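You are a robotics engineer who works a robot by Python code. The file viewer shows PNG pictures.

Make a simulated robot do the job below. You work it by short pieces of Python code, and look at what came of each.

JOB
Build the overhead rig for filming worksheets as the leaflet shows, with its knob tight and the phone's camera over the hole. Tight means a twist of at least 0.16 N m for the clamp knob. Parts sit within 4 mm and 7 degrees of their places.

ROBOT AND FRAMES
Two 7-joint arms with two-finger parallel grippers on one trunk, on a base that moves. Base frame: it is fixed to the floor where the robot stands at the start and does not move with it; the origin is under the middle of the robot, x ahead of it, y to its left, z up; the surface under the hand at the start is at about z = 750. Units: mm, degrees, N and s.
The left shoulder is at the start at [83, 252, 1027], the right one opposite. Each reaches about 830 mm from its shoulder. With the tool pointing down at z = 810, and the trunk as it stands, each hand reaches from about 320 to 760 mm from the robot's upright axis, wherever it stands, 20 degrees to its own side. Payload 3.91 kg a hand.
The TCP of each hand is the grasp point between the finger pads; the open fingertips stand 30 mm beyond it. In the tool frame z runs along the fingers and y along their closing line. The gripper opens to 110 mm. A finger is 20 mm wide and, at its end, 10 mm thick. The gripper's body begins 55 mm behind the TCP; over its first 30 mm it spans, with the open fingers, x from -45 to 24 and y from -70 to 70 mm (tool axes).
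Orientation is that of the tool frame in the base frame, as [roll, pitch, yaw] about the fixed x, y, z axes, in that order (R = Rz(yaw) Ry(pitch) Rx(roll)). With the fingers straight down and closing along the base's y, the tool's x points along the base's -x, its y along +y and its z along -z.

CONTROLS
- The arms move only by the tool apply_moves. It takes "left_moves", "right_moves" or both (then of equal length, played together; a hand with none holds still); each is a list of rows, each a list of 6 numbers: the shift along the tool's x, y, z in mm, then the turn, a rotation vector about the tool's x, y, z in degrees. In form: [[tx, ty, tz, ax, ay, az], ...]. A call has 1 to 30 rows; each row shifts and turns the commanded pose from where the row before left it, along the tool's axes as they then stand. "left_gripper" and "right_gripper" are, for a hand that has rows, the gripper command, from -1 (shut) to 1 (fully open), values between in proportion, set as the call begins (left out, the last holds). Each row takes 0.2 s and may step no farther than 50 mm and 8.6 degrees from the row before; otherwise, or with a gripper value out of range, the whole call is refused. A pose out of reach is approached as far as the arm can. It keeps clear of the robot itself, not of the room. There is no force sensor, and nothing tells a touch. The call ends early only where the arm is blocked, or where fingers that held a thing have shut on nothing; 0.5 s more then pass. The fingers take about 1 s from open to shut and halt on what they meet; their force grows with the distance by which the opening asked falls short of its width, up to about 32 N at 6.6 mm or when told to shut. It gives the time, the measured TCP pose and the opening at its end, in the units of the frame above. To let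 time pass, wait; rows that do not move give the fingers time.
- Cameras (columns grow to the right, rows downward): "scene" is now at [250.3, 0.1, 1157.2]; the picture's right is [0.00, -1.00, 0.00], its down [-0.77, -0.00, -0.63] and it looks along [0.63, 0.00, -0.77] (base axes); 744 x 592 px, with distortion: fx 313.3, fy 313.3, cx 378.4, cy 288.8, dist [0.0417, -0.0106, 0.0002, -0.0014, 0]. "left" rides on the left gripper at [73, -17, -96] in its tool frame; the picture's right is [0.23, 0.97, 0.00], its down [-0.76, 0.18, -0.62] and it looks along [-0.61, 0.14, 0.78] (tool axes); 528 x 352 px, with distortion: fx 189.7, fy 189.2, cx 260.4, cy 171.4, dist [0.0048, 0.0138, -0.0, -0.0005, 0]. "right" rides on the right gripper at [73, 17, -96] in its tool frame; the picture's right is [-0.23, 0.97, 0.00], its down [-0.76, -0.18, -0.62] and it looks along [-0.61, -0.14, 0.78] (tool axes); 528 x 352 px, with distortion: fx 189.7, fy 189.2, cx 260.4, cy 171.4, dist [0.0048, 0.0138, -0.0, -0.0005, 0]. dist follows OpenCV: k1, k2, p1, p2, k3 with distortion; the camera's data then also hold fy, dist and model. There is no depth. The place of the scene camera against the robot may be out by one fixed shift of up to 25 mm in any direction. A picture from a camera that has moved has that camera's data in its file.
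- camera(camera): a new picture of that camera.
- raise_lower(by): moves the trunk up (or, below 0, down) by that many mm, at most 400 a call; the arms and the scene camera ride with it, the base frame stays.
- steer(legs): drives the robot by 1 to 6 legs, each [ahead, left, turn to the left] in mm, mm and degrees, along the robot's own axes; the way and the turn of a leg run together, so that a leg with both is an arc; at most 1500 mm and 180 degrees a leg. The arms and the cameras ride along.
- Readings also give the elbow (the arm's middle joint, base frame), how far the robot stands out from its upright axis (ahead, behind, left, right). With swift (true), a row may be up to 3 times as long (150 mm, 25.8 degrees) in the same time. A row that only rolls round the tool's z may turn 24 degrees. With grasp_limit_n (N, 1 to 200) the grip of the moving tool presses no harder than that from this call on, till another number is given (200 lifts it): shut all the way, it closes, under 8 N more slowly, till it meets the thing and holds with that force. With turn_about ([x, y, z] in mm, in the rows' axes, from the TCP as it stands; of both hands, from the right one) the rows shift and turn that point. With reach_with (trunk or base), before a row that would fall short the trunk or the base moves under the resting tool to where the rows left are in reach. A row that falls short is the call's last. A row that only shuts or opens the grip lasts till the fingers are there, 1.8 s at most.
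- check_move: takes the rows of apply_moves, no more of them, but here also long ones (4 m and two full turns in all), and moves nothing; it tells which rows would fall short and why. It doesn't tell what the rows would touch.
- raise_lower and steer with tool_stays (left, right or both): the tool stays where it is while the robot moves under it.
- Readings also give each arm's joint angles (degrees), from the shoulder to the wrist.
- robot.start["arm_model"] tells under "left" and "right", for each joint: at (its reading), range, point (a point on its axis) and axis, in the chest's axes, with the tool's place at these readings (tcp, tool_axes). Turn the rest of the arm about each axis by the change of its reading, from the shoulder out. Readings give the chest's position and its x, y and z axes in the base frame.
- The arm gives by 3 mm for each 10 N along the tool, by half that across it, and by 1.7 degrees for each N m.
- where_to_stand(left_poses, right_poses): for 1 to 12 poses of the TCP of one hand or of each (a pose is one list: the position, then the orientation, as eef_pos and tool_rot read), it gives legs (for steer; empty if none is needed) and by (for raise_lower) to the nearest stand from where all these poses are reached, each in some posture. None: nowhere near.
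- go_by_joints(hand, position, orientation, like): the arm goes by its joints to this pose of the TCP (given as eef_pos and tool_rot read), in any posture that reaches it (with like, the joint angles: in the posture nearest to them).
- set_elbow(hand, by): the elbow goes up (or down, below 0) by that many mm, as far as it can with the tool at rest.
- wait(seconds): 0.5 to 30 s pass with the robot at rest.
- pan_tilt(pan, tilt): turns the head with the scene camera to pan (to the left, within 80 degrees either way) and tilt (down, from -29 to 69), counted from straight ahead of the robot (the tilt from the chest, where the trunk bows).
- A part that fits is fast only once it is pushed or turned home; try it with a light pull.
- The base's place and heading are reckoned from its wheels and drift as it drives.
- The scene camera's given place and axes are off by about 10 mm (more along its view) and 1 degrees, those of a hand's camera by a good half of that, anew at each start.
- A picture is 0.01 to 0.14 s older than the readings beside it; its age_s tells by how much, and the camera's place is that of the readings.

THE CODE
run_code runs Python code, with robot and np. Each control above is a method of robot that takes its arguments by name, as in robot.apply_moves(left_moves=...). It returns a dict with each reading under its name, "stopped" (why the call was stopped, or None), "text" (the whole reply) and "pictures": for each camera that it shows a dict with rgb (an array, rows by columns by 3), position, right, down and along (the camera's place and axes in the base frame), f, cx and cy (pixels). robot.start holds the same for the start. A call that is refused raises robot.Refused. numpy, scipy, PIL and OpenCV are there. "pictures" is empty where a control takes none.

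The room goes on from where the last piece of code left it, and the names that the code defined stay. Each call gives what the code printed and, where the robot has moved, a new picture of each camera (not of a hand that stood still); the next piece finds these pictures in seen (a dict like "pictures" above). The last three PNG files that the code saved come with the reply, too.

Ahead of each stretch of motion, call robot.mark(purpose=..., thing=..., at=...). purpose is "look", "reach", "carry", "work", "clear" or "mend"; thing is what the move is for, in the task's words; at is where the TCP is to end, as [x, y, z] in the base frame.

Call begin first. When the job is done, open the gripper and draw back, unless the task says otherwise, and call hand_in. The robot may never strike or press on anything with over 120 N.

Request:
begin()

```text
The code runs in /workdir/runs/start0.
time: 0.0
left_eef_pos: [388.6, 186.7, 1014.2]
left_tool_rot: [-180.0, 0.0, -179.9]
left_finger_gap: 110.0
left_joint angles: [133.0, 44.2, -65.2, 122.7, 113.4, -111.8, 84.6]
left_elbow: [335.9, 464.5, 1078.7]
right_eef_pos: [421.4, -97.9, 1047.4]
right_tool_rot: [180.0, 0.0, 180.0]
right_finger_gap: 109.8
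right_joint angles: [135.1, 25.5, -64.3, 107.4, -69.9, 115.2, -91.2]
right_elbow: [389.5, -370.7, 1098.6]
trunk travel left (down, up): [-288.0, 226.0]
robot x, y, heading: [1.4, -0.5, -0.1]
stands out: [478.0, 317.0, 538.0, 442.0]
chest position: [64.8, -0.2, 1037.7]
chest axes: [[0.8267, 0.0, -0.5627], [0.0, 1.0, 0.0], [0.5627, 0.0, 0.8267]]
head pan, tilt: [0.1, 50.6]
at 0 s; pictures: scene, right, left
```

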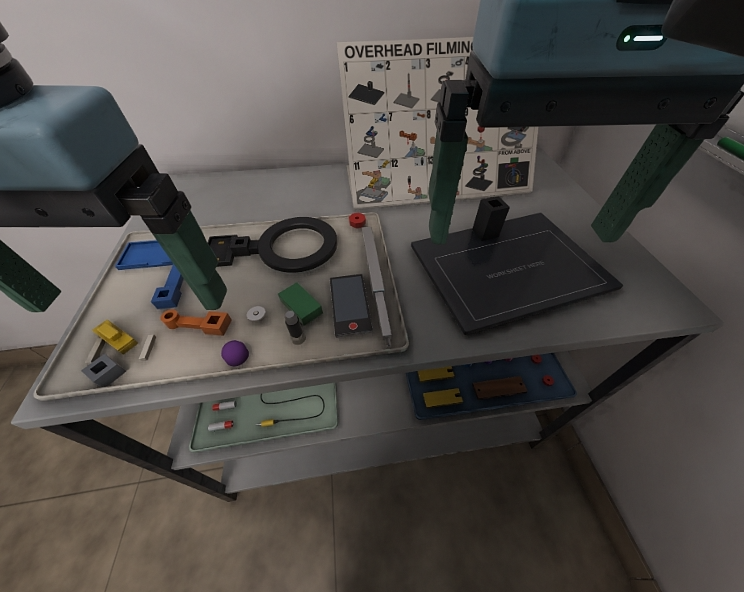

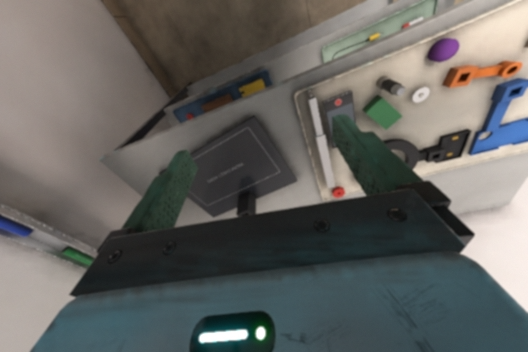

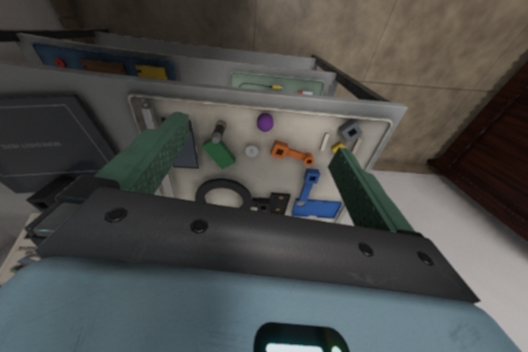

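```python
import cv2, os
from PIL import Image
print(robot.start.keys())
P=robot.start['pictures']
for k,v in P.items():
    print(k,{a:(b if a!='rgb' else b.shape) for a,b in v.items()})
print(robot.start['arm_model'])
def crop(p,box,s,name):
    im=p['rgb'] if isinstance(p,dict) else p
    x0,y0,x1,y1=box
    c=cv2.resize(np.ascontiguousarray(im[y0:y1,x0:x1]),None,fx=s,fy=s,interpolation=cv2.INTER_CUBIC)
    Image.fromarray(c).save(name)
crop(P['scene'],(330,30,550,215),6,'a.png')
crop(P['scene'],(20,200,420,410),4,'b.png')
```

```text
dict_keys(['stopped', 'text', 'time', 'left_eef_pos', 'left_tool_rot', 'left_finger_gap', 'left_joint angles', 'left_elbow', 'right_eef_pos', 'right_tool_rot', 'right_finger_gap', 'right_joint angles', 'right_elbow', 'trunk travel left (down, up)', 'robot x, y, heading', 'stands out', 'chest position', 'chest axes', 'head pan, tilt', 'pictures', 'arm_model'])
scene {'position': array([2.5030e+02, 1.0000e-01, 1.1572e+03]), 'right': array([ 0.0012, -1.    ,  0.    ]), 'down': array([-0.7726, -0.001 , -0.6349]), 'along': array([ 0.6349,  0.0008, -0.7726]), 'f': 313.3, 'cx': 378.4, 'cy': 288.8, 'fy': 313.3, 'dist': array([ 0.0417, -0.0106,  0.0002, -0.0014,  0.    ]), 'model': 'radial', 'age_s': 0.067, 'rgb': (592, 744, 3)}
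right {'position': array([ 347.7,  -80.9, 1145.5]), 'right': array([2.269e-01, 9.739e-01, 2.000e-04]), 'down': array([ 0.7617, -0.1776,  0.623 ]), 'along': array([ 0.6068, -0.1412, -0.7821]), 'f': 189.7, 'cx': 260.4, 'cy': 171.4, 'fy': 189.2, 'dist': array([ 0.0048,  0.0138, -0.    , -0.0005,  0.    ]), 'model': 'radial', 'age_s': 0.079, 'rgb': (352, 528, 3)}
left {'position': array([ 316.8,  170.2, 1109.7]), 'right': array([-2.271e-01,  9.739e-01, -2.000e-04]), 'down': array([0.7615, 0.1778, 0.6232]), 'along': array([ 0.6069,  0.1414, -0.7821]), 'f': 189.7, 'cx': 260.4, 'cy': 171.4, 'fy': 189.2, 'dist': array([ 0.0048,  0.0138, -0.    , -0.0005,  0.    ]), 'model': 'radial', 'age_s': 0.098, 'rgb': (352, 528, 3)}
{'left': {'at': [133.01, 44.17, -65.15, 122.72, 113.39, -111.77, 84.58], 'range': [[-66.0, 170.0], [-23.0, 147.0], [-147.0, 147.0], [2.0, 144.0], [-164.0, 164.0], [-115.0, 115.0], [-172.0, 172.0]], 'point': [[20.0, 182.0, 0.0], [20.0, 252.0, 0.0], [72.4, 321.6, 48.9], [199.8, 464.3, 185.0], [202.6, 380.5, 244.4], [174.2, 187.5, 319.0], [205.2, 187.4, 273.5]], 'axis': [[0.0, -1.0, 0.0], [-0.6821, 0.0, 0.7312], [-0.5245, -0.6967, -0.4893], [0.8331, -0.3014, -0.4639], [0.1357, 0.9242, -0.3569], [-0.8229, -0.0955, -0.5601], [-0.5627, 0.0005, 0.8267]], 'slides': [False, False, False, False, False, False, False], 'tcp': [281.2, 187.4, 161.9], 'tool_axes': [[-0.8267, -0.001, -0.5627], [-0.0006, 1.0, -0.001], [0.5627, -0.0005, -0.8267]]}, 'right': {'at': [135.09, 25.48, -64.33, 107.41, -69.86, 115.16, -91.23], 'range': [[-66.0, 170.0], [-23.0, 147.0], [-147.0, 147.0], [2.0, 144.0], [-164.0, 164.0], [-115.0, 115.0], [-172.0, 172.0]], 'point': [[20.0, -182.0, 0.0], [20.0, -252.0, 0.0], [83.6, -295.0, 63.8], [231.1, -370.8, 230.2], [227.2, -286.8, 289.3], [180.8, -97.8, 365.1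], [211.7, -97.8, 319.6]], 'axis': [[0.0, -1.0, 0.0], [0.7082, 0.0, -0.706], [0.6373, -0.4303, 0.6393], [-0.7699, -0.3911, 0.5043], [-0.2222, 0.9051, 0.3627], [-0.8268, 0.0223, -0.5621], [0.5622, -0.0004, -0.827]], 'slides': [False, False, False, False, False, False, False], 'tcp': [287.6, -97.8, 208.0], 'tool_axes': [[-0.827, 0.0009, -0.5622], [0.001, 1.0, 0.0002], [0.5622, -0.0004, -0.827]]}}
at 0 s; pictures: a.png, b.png
```

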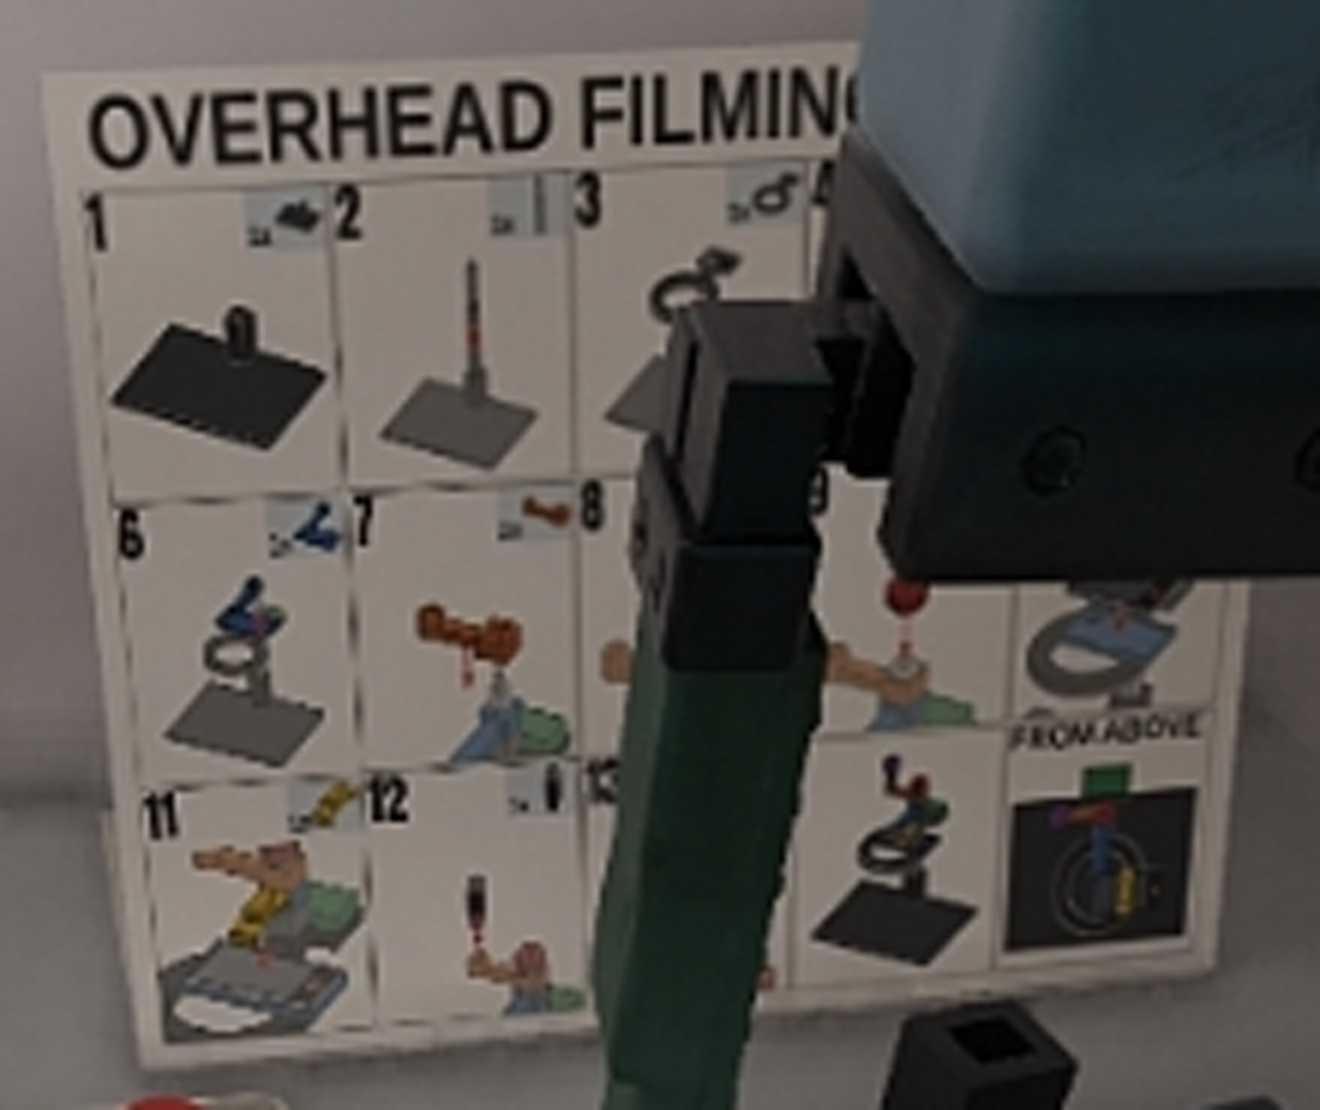

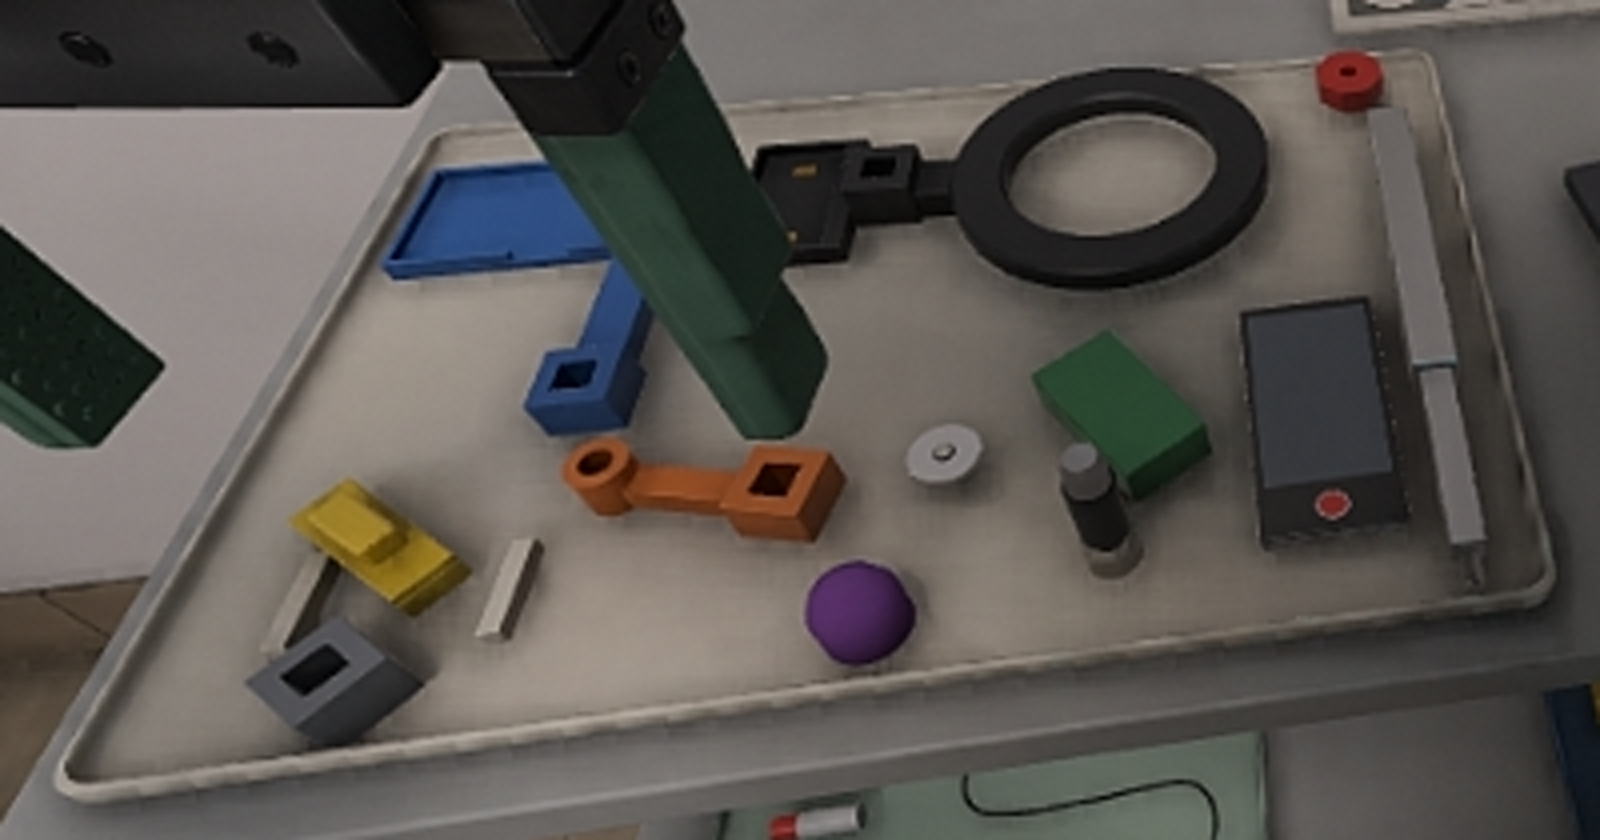

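```python
from scipy.spatial.transform import Rotation as Rot
np.set_printoptions(precision=1,suppress=True,linewidth=150)
def Kof(p): return np.array([[p['f'],0,p['cx']],[0,p['fy'],p['cy']],[0,0,1.]])
def Rc(p): return np.stack([p['right'],p['down'],p['along']],1)
def ray(p,u,v):
    n=cv2.undistortPointsIter(np.array([[[u,v]]],float),Kof(p),np.array(p['dist'],float),None,None,(3,50,1e-9))[0,0]
    d=Rc(p)@np.array([n[0],n[1],1.]); return d/np.linalg.norm(d)
def onz(p,u,v,z):
    d=ray(p,u,v); o=np.array(p['position']); return o+d*(z-o[2])/d[2]
def proj(p,X):
    X=np.atleast_2d(np.array(X,float)); Xc=(X-p['position'])@Rc(p)
    x=Xc[:,0]/Xc[:,2];y=Xc[:,1]/Xc[:,2];k1,k2,p1,p2,k3=p['dist'];r2=x*x+y*y
    f=1+k1*r2+k2*r2*r2+k3*r2**3
    xd=x*f+2*p1*x*y+p2*(r2+2*x*x); yd=y*f+p1*(r2+2*y*y)+2*p2*x*y
    return np.stack([p['f']*xd+p['cx'],p['fy']*yd+p['cy']],1)
def tri(obs):
    A=np.zeros((3,3));b=np.zeros(3)
    for p,u,v in obs:
        d=ray(p,u,v);M=np.eye(3)-np.outer(d,d);A+=M;b+=M@p['position']
    X=np.linalg.solve(A,b)
    return X,[np.round(proj(p,X)[0]-[u,v],1) for p,u,v in obs]
S0=P['scene']
for n,(u,v,z) in dict(tabFL=(13,422,750),tabFR=(720,323,750),tabBR=(572,153,750),plate1=(411,243,760),plate2=(543,212,760),plate3=(622,284,760),plate4=(466,331,760),sock=(495,203,820),leafL=(353,208,750),leafR=(533,192,750),knob=(357,218,765),ball=(234,352,770),grey=(100,367,780),phone=(349,305,760),ring=(298,243,765),post1=(367,227,765),post2=(388,345,765),wall1=(715,400,0),wall2=(640,580,0)).items():
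    print(n,onz(S0,u,v,z))
print(tri([(S0,353,326),(P['right'],338,102)]))
print(tri([(S0,234.5,353),(P['right'],443.5,49),(P['left'],265,122)]))
print(tri([(S0,256,313.5),(P['right'],421,95),(P['left'],251,151)]))
print(tri([(S0,357,218),(P['right'],338,192)]))
```

```text
tabFL [375.9 441.7 750. ]
tabFR [ 519.2 -513.3  750. ]
tabBR [1032.6 -491.8  750. ]
plate1 [687.2 -60.1 760. ]
plate2 [ 778.7 -333.2  760. ]
plate3 [ 587.4 -397.3  760. ]
plate4 [ 496.4 -128.7  760. ]
sock [ 725.5 -207.2  820. ]
leafL [807.3  54.7 750. ]
leafR [ 863.7 -342.9  750. ]
knob [754.4  43.1 765. ]
ball [457.1 196.5 770. ]
grey [432.1 351.4 780. ]
phone [543.7  46.7 760. ]
ring [681.1 147.9 765. ]
post1 [727.   22.7 765. ]
post2 [470.  -13.2 765. ]
wall1 [  683.2 -1217.1     0. ]
wall2 [ 201.3 -696.5    0. ]
(array([506. ,  39.7, 761.2]), [array([-0.9, -1.1]), array([-0.8, -0.7])])
(array([464.9, 211.3, 753.5]), [array([-5.3, -0.4]), array([-3.3,  3.1]), array([-1.3, -2.1])])
(array([537. , 198.6, 752.7]), [array([-4.1, -2.3]), array([-2.5,  1.2]), array([-0.7, -2.2])])
(array([767.1,  45.5, 758.7]), [array([-0.8, -1.5]), array([-0.8, -0.9])])
at 0 s; pictures: none, as the robot has not moved
```

```python
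def RofE(e): return Rot.from_euler('xyz',e,degrees=True).as_matrix()
def EofR(R): return Rot.from_matrix(R).as_euler('xyz',degrees=True)
def Rz(a): return Rot.from_euler('z',a,degrees=True).as_matrix()
def Ry(a): return Rot.from_euler('y',a,degrees=True).as_matrix()
def Rx(a): return Rot.from_euler('x',a,degrees=True).as_matrix()
RD=np.diag([-1.,1,-1])
def down(yaw,tilt=0):
    # fingers down, then leaning so that they point ahead (away from the camera side) by tilt
    return Rz(yaw)@Ry(-tilt)@RD
def pose6(p,R): return [float(x) for x in list(p)+list(EofR(R))]
AM=robot.start['arm_model']
def fk(hand,q):
    m=AM[hand];R=np.eye(3);t=np.zeros(3);pts=[]
    for i in range(7):
        a=np.array(m['axis'][i]);a=a/np.linalg.norm(a);p=np.array(m['point'][i])
        pts.append(R@p+t)
        Ri=Rot.from_rotvec(a*np.radians(q[i]-m['at'][i])).as_matrix()
        t=t+R@(p-Ri@p);R=R@Ri
    return R@np.array(m['tcp'])+t,R@np.array(m['tool_axes']).T,np.array(pts)
st=robot.start
C=np.array(st['chest axes']).T;cp=np.array(st['chest position'])
for h in('left','right'):
    p,R,pts=fk(h,st[h+'_joint angles']);print(C@p+cp,EofR(C@R));print(pts@C.T+cp)
    p,R,pts=fk(h,[0]*7);print(p,R,pts)
print(robot.where_to_stand(right_poses=[pose6([725,-207,1060],down(18))]))
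print(robot.where_to_stand(left_poses=[pose6([725,-207,1060],down(18))]))
print(robot.where_to_stand(left_poses=[pose6([725,-207,1060],down(18)),pose6([432,351,785],down(18)),pose6([660,300,785],down(18))]))
print(robot.where_to_stand(right_poses=[pose6([725,-207,1060],down(18)),pose6([432,351,785],down(18)),pose6([660,300,785],down(18))]))
```

```text
[ 388.4  187.5 1013.1] [ 180.    -0.1 -179.9]
[[  81.3  181.8 1026.4]
 [  81.3  251.8 1026.4]
 [ 152.1  321.4 1037.4]
 [ 334.   464.2 1078.1]
 [ 369.8  380.4 1125.6]
 [ 388.6  187.4 1203.2]
 [ 388.6  187.4 1148.1]]
[  20.2  252.  -830. ] [[-1.  0. -0.]
 [ 0.  1. -0.]
 [ 0. -0. -1.]] [[  20.   182.     0. ]
 [  20.   252.     0. ]
 [  20.   252.   -99.9]
 [  50.   252.  -332.8]
 [  20.   251.9 -431. ]
 [  20.1  251.9 -639.9]
 [  20.1  251.9 -694.9]]
[ 419.8  -98.2 1048.1] [-180.     0.   179.9]
[[  81.3 -182.2 1026.4]
 [  81.3 -252.2 1026.4]
 [ 169.8 -295.2 1043.4]
 [ 385.3 -371.1 1098. ]
 [ 415.4 -287.2 1149.1]
 [ 419.7  -98.2 1238. ]
 [ 419.7  -98.2 1183. ]]
[  20.1 -252.  -830. ] [[-1.  0.  0.]
 [ 0.  1. -0.]
 [-0. -0. -1.]] [[  20.  -182.     0. ]
 [  20.  -252.     0. ]
 [  20.  -252.1  -99.8]
 [  50.1 -252.1 -332.8]
 [  20.1 -252.  -431.1]
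 [  20.1 -252.  -640. ]
 [  20.  -252.1 -695. ]]
{'stopped': None, 'text': 'legs: [[150.0, 0.0, 0.0], [0.0, 0.0, 15.0]]\nby: 0.0', 'legs': [[150.0, 0.0, 0.0], [0.0, 0.0, 15.0]], 'by': 0.0, 'pictures': {}}
{'stopped': None, 'text': 'legs: [[150.0, -150.0, 0.0], [0.0, 0.0, -30.0]]\nby: 0.0', 'legs': [[150.0, -150.0, 0.0], [0.0, 0.0, -30.0]], 'by': 0.0, 'pictures': {}}
{'stopped': None, 'text': 'legs: [[150.0, -150.0, 0.0], [0.0, 0.0, -30.0]]\nby: 0.0', 'legs': [[150.0, -150.0, 0.0], [0.0, 0.0, -30.0]], 'by': 0.0, 'pictures': {}}
{'stopped': None, 'text': 'legs: [[75.0, 150.0, 0.0], [0.0, 0.0, 30.0]]\nby: 0.0', 'legs': [[75.0, 150.0, 0.0], [0.0, 0.0, 30.0]], 'by': 0.0, 'pictures': {}}
at 0 s; pictures: scene
```

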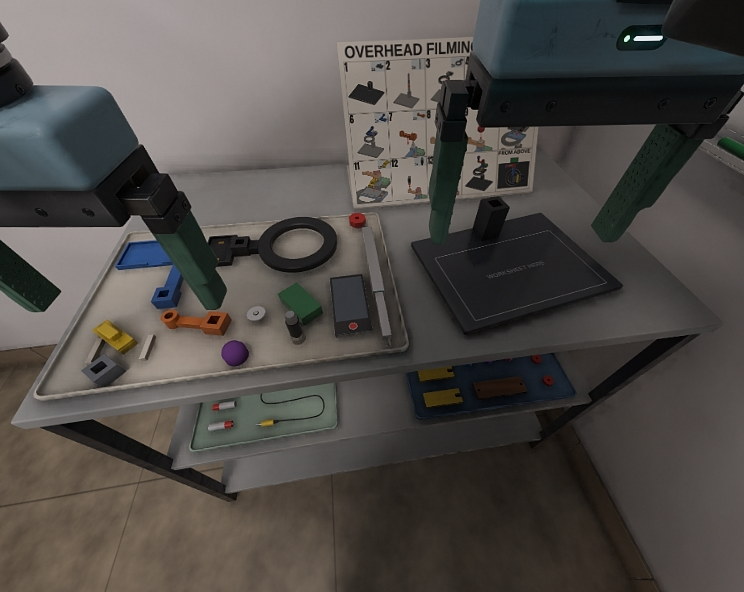

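```python
from scipy.optimize import least_squares
def rv(a,t):
    K=np.array([[0,-a[2],a[1]],[a[2],0,-a[0]],[-a[1],a[0],0]]);return np.eye(3)+np.sin(t)*K+(1-np.cos(t))*K@K
MM={h:dict(ax=[np.array(a)/np.linalg.norm(a) for a in AM[h]['axis']],pt=np.array(AM[h]['point']),at=np.array(AM[h]['at']),rg=np.array(AM[h]['range']),tcp=np.array(AM[h]['tcp']),T=Rot.from_matrix(np.array(AM[h]['tool_axes']).T).as_matrix()) for h in AM}
def fkj(hand,q):
    m=MM[hand];R=np.eye(3);t=np.zeros(3);pts=[];axs=[]
    for i in range(7):
        a=m['ax'][i];p=m['pt'][i];pts.append(R@p+t);axs.append(R@a)
        Ri=rv(a,np.radians(q[i]-m['at'][i]));t=t+R@(p-Ri@p);R=R@Ri
    p=R@m['tcp']+t;pts=np.array(pts);axs=np.array(axs)
    J=np.vstack([np.cross(axs,p-pts).T,200*axs.T])
    return p,R@m['T'],pts,J
def ik(hand,p,R,q0,chest,it=60,center=0.3):
    cp,C=chest;p=C.T@(np.array(p)-cp);R=C.T@R;q=np.array(q0,float);rg=MM[hand]['rg'];mid=rg.mean(1);hw=(rg[:,1]-rg[:,0])/2
    for k in range(it):
        pc,Rq,pts,J=fkj(hand,q)
        e=np.r_[p-pc,200*Rot.from_matrix(R@Rq.T).as_rotvec()]
        Ji=J.T@np.linalg.inv(J@J.T+50*np.eye(6))
        g=-((q-mid)/hw)**5*center*(k<it-10)
        dq=Ji@e+(np.eye(7)-Ji@J)@g
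        dq*=min(1,0.4/np.abs(dq).max())
        q=np.clip(q+np.degrees(dq),rg[:,0],rg[:,1])
    return q,np.linalg.norm(e),C@pts[3]+cp
def chest_at(x,y,h,dz=0): return (np.array([x,y,0])+Rz(h)@np.array([65.5,0,1038+dz]),Rz(h)@Ry(34.24))
def ikbest(hand,p,R,chest,n=8):
    rg=MM[hand]['rg'];rs=np.random.RandomState(0);out=[]
    for i in range(n):
        q0=MM[hand]['at'].copy() if i==0 else np.r_[MM[hand]['at'][:4]+rs.randn(4)*15,rs.uniform(rg[4:,0],rg[4:,1])*.8]
        q,e,el=ik(hand,p,R,q0,chest)
        if e<1 and not any(np.abs(q-o[1]).max()<25 for o in out): out.append((np.minimum(q-rg[:,0],rg[:,1]-q).min(),q,el))
    return sorted(out,key=lambda o:-o[0])
def show(n,hand,p,R,ch):
    o=ikbest(hand,p,R,ch);print(n,'NONE' if not o else '')
    for m,q,el in o[:3]: print('    ',round(m),q.round(),el.round())
ch=chest_at(150,0,0)
show('post grasp','right',[610,5,785],down(8),ch)
show('post grasp flip','right',[610,5,785],down(188),ch)
show('post grasp flip45','right',[600,5,785],down(188,-45),ch)
for yw in (18.6,-71.4,108.6):
    d=Rz(yw)@[1,0,0]
    show(f'ins camtop {yw}','right',np.array([725,-207,900])-20*d,down(yw,90)@Rz(180),ch)
    show(f'ins 45 {yw}','right',np.array([725,-207,900])-14*d,down(yw,45),ch)
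ch=chest_at(150,220,0)
for n,p,yw in [('top',[725,-207,1060],18),('top',[725,-207,1060],-71),('ball',[705,-145,1120],0),('ballpick',[457,200,785],40),('grey',[432,351,790],45),('cradle',[560,310,790],95),('knob',[760,45,785],0)]:
    show(n,'right',p,down(yw),ch)
```

```text
post grasp 
     33 [ 124.   13.  -98.   99.  -92.   82. -101.] [ 563. -297. 1019.]
     30 [121.  13. -95.  99.  86. -85.  79.] [ 562. -299. 1004.]
post grasp flip 
     33 [124.  13. -98.  99. -92.  82.  79.] [ 563. -297. 1019.]
     30 [ 121.   13.  -95.   99.   86.  -85. -101.] [ 562. -298. 1005.]
post grasp flip45 
     19 [ 117.   14. -105.  125.   32.  -94.  -72.] [ 559. -302.  980.]
     19 [ 125.   11. -111.  125. -145.   89.  114.] [ 564. -290. 1018.]
ins camtop 18.6 
     13 [  40.   -0.    5.  131. -150.   51.  -21.] [ 293. -253.  698.]
     13 [ 69.  60. -54. 131. -21. -43. -98.] [ 353. -529.  885.]
     12 [ 93.  65. -81. 131. 152.  48.  98.] [ 378. -541.  944.]
ins 45 18.6 
     20 [ 119.   59.  -82.  124. -125.   64. -126.] [ 430. -521. 1013.]
     20 [107.  57. -68. 124.  53. -70.  49.] [ 431. -516.  976.]
ins camtop -71.4 
     8 [  66.  -15.  -27.   87.  -94. -102. -121.] [ 421. -155.  769.]
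     7 [ 65. -16. -26.  87.  85. 100.  59.] [ 417. -149.  768.]
ins 45 -71.4 
     11 [ 146.   17. -117.   93.  -98.  104.  -39.] [ 540. -325. 1133.]
ins camtop 108.6 
     19 [101.  40. -68.  56. -19.  96. -94.] [ 487. -445.  931.]
ins 45 108.6 
     30 [122.  45. -85.  74. -48.  85.  99.] [ 488. -467. 1020.]
     21 [109.  42. -62.  74. 119. -94. -75.] [ 490. -457.  972.]
top 
     9 [149. -14.  91.  66.  69. 104. 107.] [ 531.   18. 1166.]
     2 [ 149.   50.  -91.   66.   98. -113.    0.] [ 448. -266. 1127.]
top 
     3 [151.  50. -94.  66. -80. 112. -91.] [ 446. -266. 1132.]
     2 [ 149.   50.  -92.   66.   98. -113.   89.] [ 448. -266. 1128.]
ball NONE
ballpick 
     14 [123.  15. -99. 130.  83. -84.  75.] [ 561.  -88. 1013.]
     14 [ 125.   14. -101.  130.  -96.   81. -104.] [ 562.  -86. 1025.]
grey 
     11 [122. -12. -96. 106.  86. -85.  73.] [ 551.   67. 1009.]
     10 [ 124.  -13.  -98.  106.  -92.   82. -107.] [ 550.   69. 1023.]
cradle 
     22 [121.  -1. -95.  95.  87. -85.   1.] [ 564.    3. 1008.]
knob 
     31 [ 122.   29.  -95.   78.  -91.   84. -131.] [ 538. -166. 1010.]
     28 [118.  29. -89.  78.  85. -87.  49.] [ 536. -167.  995.]
at 0 s; pictures: none, as the robot has not moved
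```

```python
LOG=[]
robot.mark(purpose="reach",thing="post",at=[571,-98,1048])
r=robot.steer(legs=[[150,0,0]])
print(r['text'])
P1=r['pictures'];r1=r
for k,v in P1.items(): print(k,v['position'],v['along']*100)
crop(P1['scene'],(320,0,620,180),5,'a.png')
```

```text
time: 1.7
left_eef_pos: [538.8, 186.7, 1014.6]
left_tool_rot: [-180.0, 0.0, -179.9]
left_finger_gap: 110.0
left_joint angles: [133.0, 44.2, -65.2, 122.7, 113.4, -111.8, 84.6]
left_elbow: [487.0, 464.7, 1078.4]
right_eef_pos: [570.9, -98.8, 1048.6]
right_tool_rot: [180.0, -0.1, -179.9]
right_finger_gap: 109.8
right_joint angles: [135.1, 25.5, -64.3, 107.4, -69.9, 115.2, -91.2]
right_elbow: [535.7, -372.5, 1099.6]
trunk travel left (down, up): [-288.0, 226.0]
robot x, y, heading: [148.8, -3.4, 0.2]
stands out: [479.0, 317.0, 538.0, 442.0]
chest position: [216.7, 0.0, 1038.4]
chest axes: [[0.8264, 0.0004, -0.5631], [-0.0004, 1.0, 0.0], [0.5631, 0.0003, 0.8264]]
head pan, tilt: [0.1, 50.6]
Traceback (most recent call last):
  File "code5", line 8, in <module>
    crop(P1['scene'],(320,0,620,180),5,'a.png')
         ~~^^^^^^^^^
KeyError: 'scene'
at 2 s; pictures: scene, right, left
```

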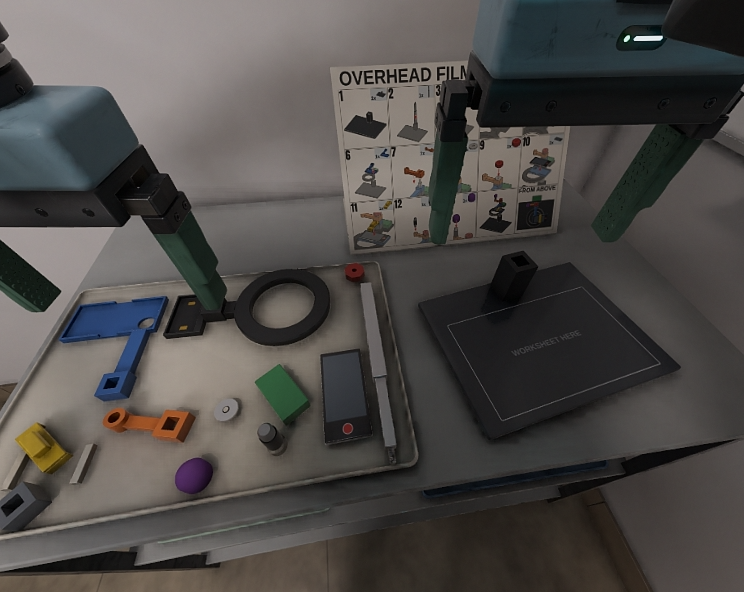

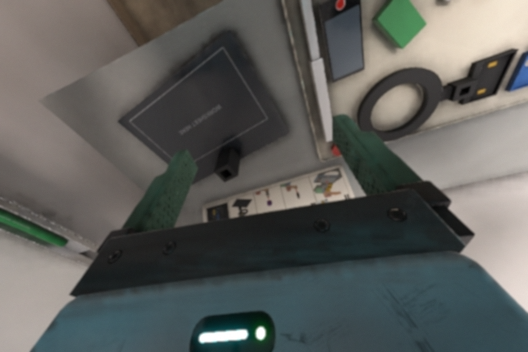

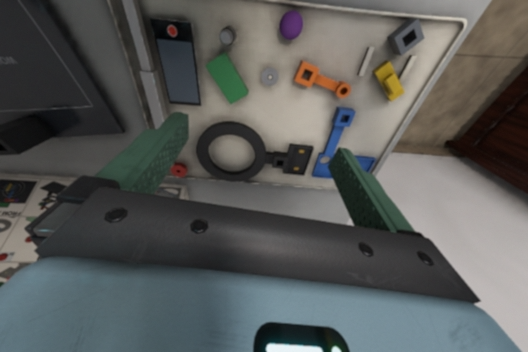

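```python
def snap(cam,n=6):
    L=[robot.camera(camera=cam) for i in range(n)]
    ps=[l['pictures'][cam] for l in L]
    p=dict(ps[-1]);p['f32']=np.mean([q['rgb'].astype(np.float32) for q in ps],0);p['rgb']=p['f32'].round().astype(np.uint8)
    p['allpos']=np.array([q['position'] for q in ps]);p['rd']={k:v for k,v in L[-1].items() if k not in('pictures',)}
    p['sd']=np.std([q['rgb'].astype(np.float32) for q in ps],0).mean()
    return p
P1={c:snap(c) for c in('scene','right','left')}
for c in P1: print(P1[c]['allpos'][[0,-1]],P1[c]['sd'],P1[c]['rd'])
def zoom(p,box,s,name,gain=1,gamma=1,pts=None,lines=None,grid=10):
    im=p['f32'] if 'f32' in p else p['rgb'].astype(np.float32)
    x0,y0,x1,y1=box
    c=cv2.resize(np.ascontiguousarray(im[y0:y1,x0:x1]),None,fx=s,fy=s,interpolation=cv2.INTER_CUBIC)
    c=(255*np.clip(c*gain/255,0,1)**gamma).astype(np.uint8).copy()
    T=lambda u,v:(int(round((u-x0+.5)*s-.5)),int(round((v-y0+.5)*s-.5)))
    if grid:
        for u in range(-(-x0//grid)*grid,x1,grid):
            a=T(u,y0);cv2.line(c,(a[0],0),(a[0],8),(255,255,0),1);cv2.putText(c,str(u),(a[0]-12,20),0,.4,(255,255,0),1)
            for v in range(-(-y0//grid)*grid,y1,grid): cv2.circle(c,T(u,v),1,(0,255,255),-1)
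        for v in range(-(-y0//grid)*grid,y1,grid):
            a=T(x0,v);cv2.line(c,(0,a[1]),(8,a[1]),(255,255,0),1);cv2.putText(c,str(v),(10,a[1]+4),0,.4,(255,255,0),1)
    if lines is not None:
        for l in lines:
            for a,b in zip(l[:-1],l[1:]): cv2.line(c,T(*a),T(*b),(0,255,0),1,cv2.LINE_AA)
    if pts is not None:
        for u,v in pts: cv2.drawMarker(c,T(u,v),(255,0,255),cv2.MARKER_CROSS,7,1)
    if name: Image.fromarray(c).save(name)
    return c
zoom(P1['scene'],(325,55,580,260),6,'a.png',gain=1.5,grid=0)
zoom(P1['scene'],(0,250,430,550),4,'b.png',gain=1.4,grid=0)
zoom(P1['left'],(120,0,470,200),4,'c.png',gain=1.2,grid=0);
```

```text
[[ 401.1    0.1 1157.1]
 [ 401.1    0.1 1157.1]] 0.66278666 {'stopped': None, 'text': 'taken', 'taken': ''}
[[ 497.5  -81.  1144.9]
 [ 497.5  -81.  1144.9]] 3.4937458 {'stopped': None, 'text': 'taken', 'taken': ''}
[[ 465.9  168.9 1109.3]
 [ 465.9  168.9 1109.3]] 4.1511784 {'stopped': None, 'text': 'taken', 'taken': ''}
at 2 s; pictures: a.png, b.png, c.png
```

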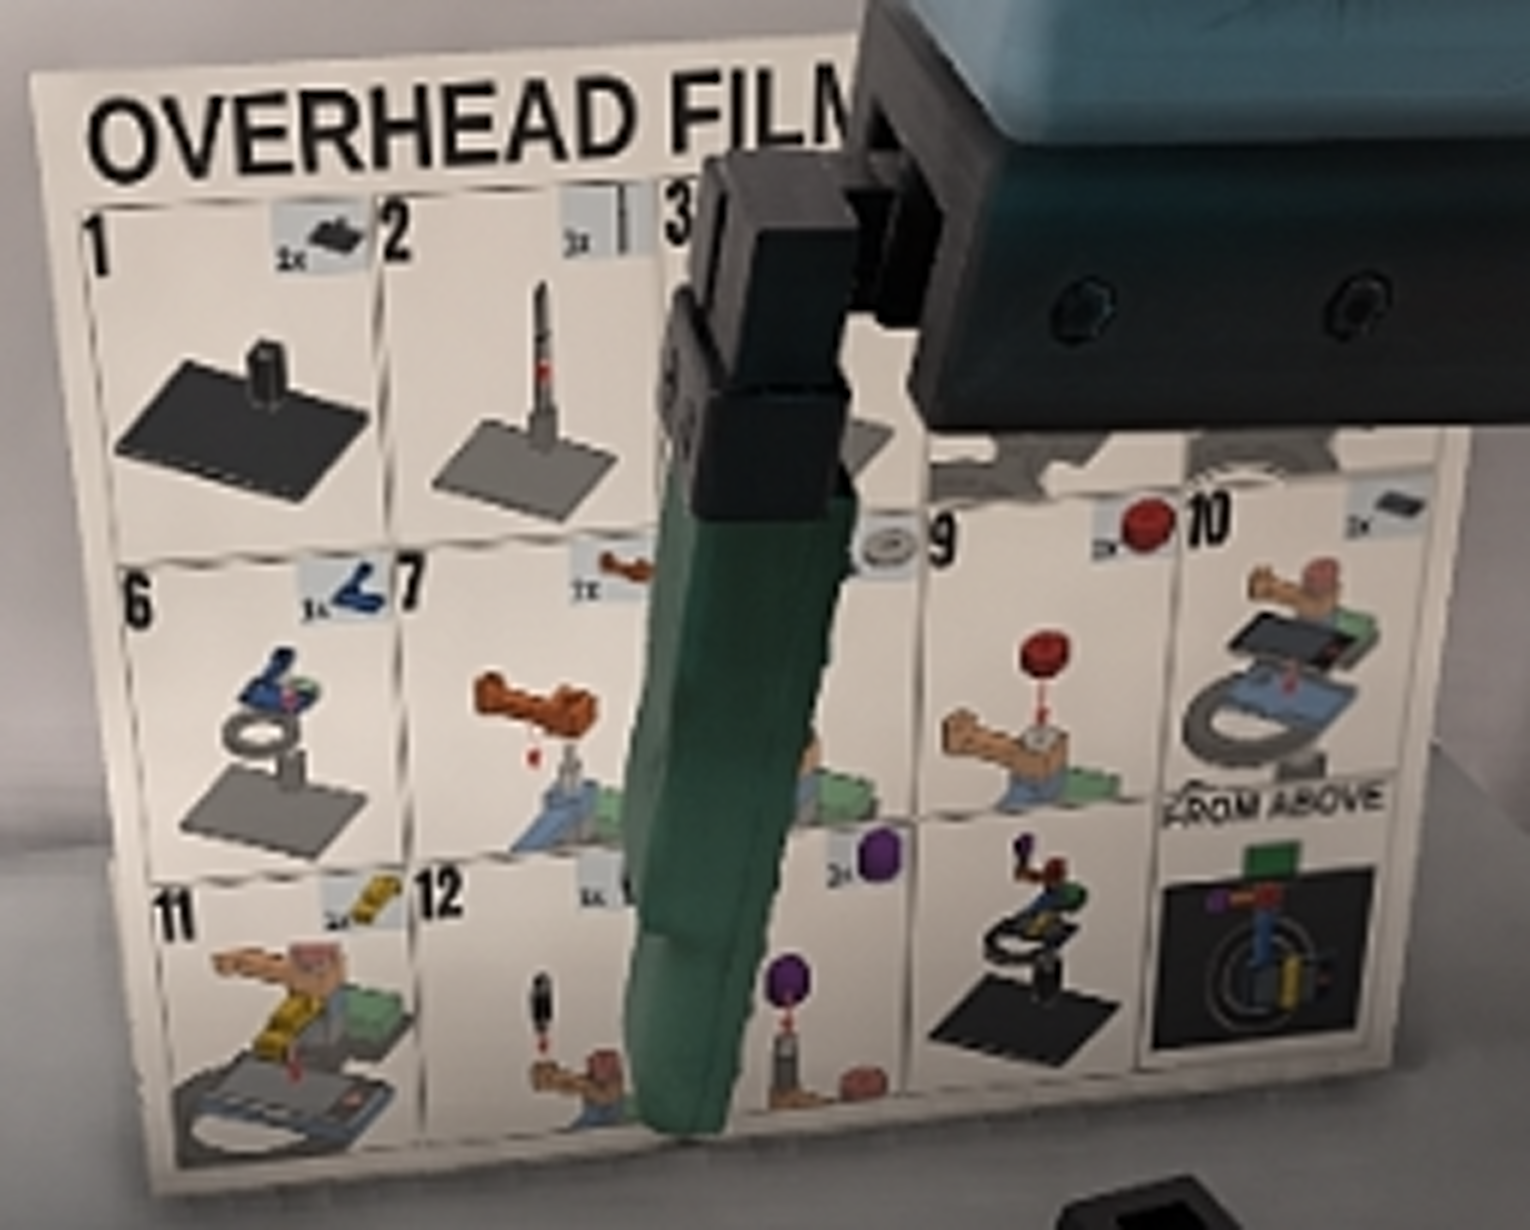

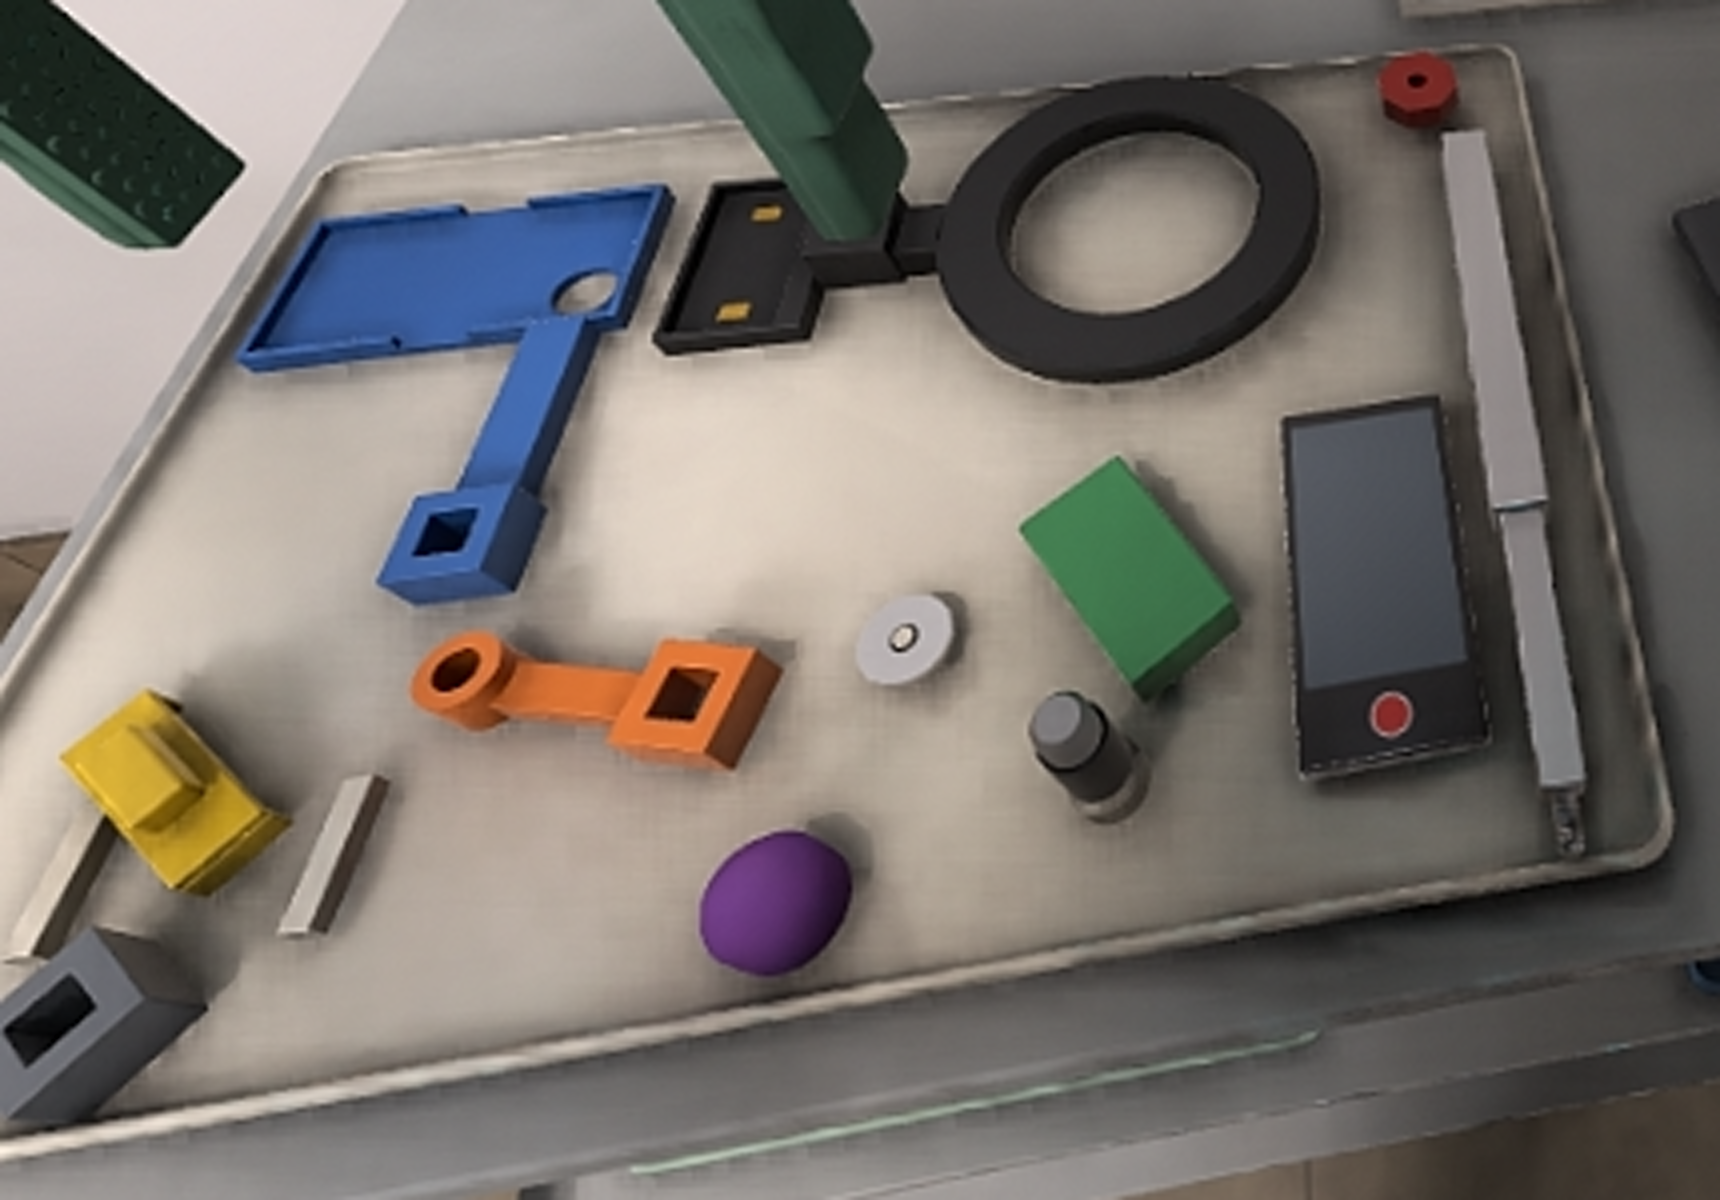

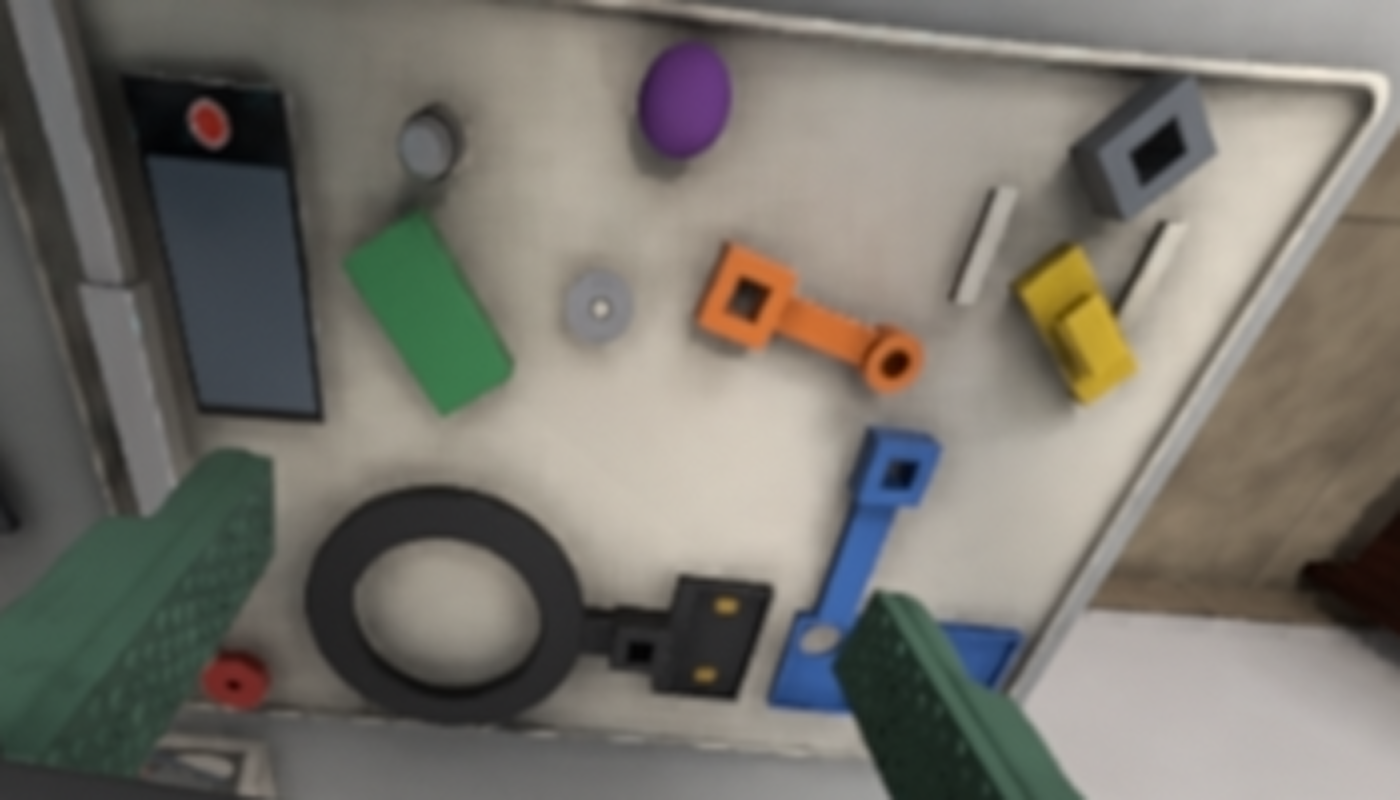

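```python
zoom(P1['scene'],(310,255,430,475),6,'a.png',gain=1.4)
zoom(P1['scene'],(410,240,690,445),5,'b.png',gain=2.2)
zoom(P1['right'],(110,0,528,220),4,'c.png',gain=1.4,grid=20);
```

```text
at 2 s; pictures: a.png, b.png, c.png
```

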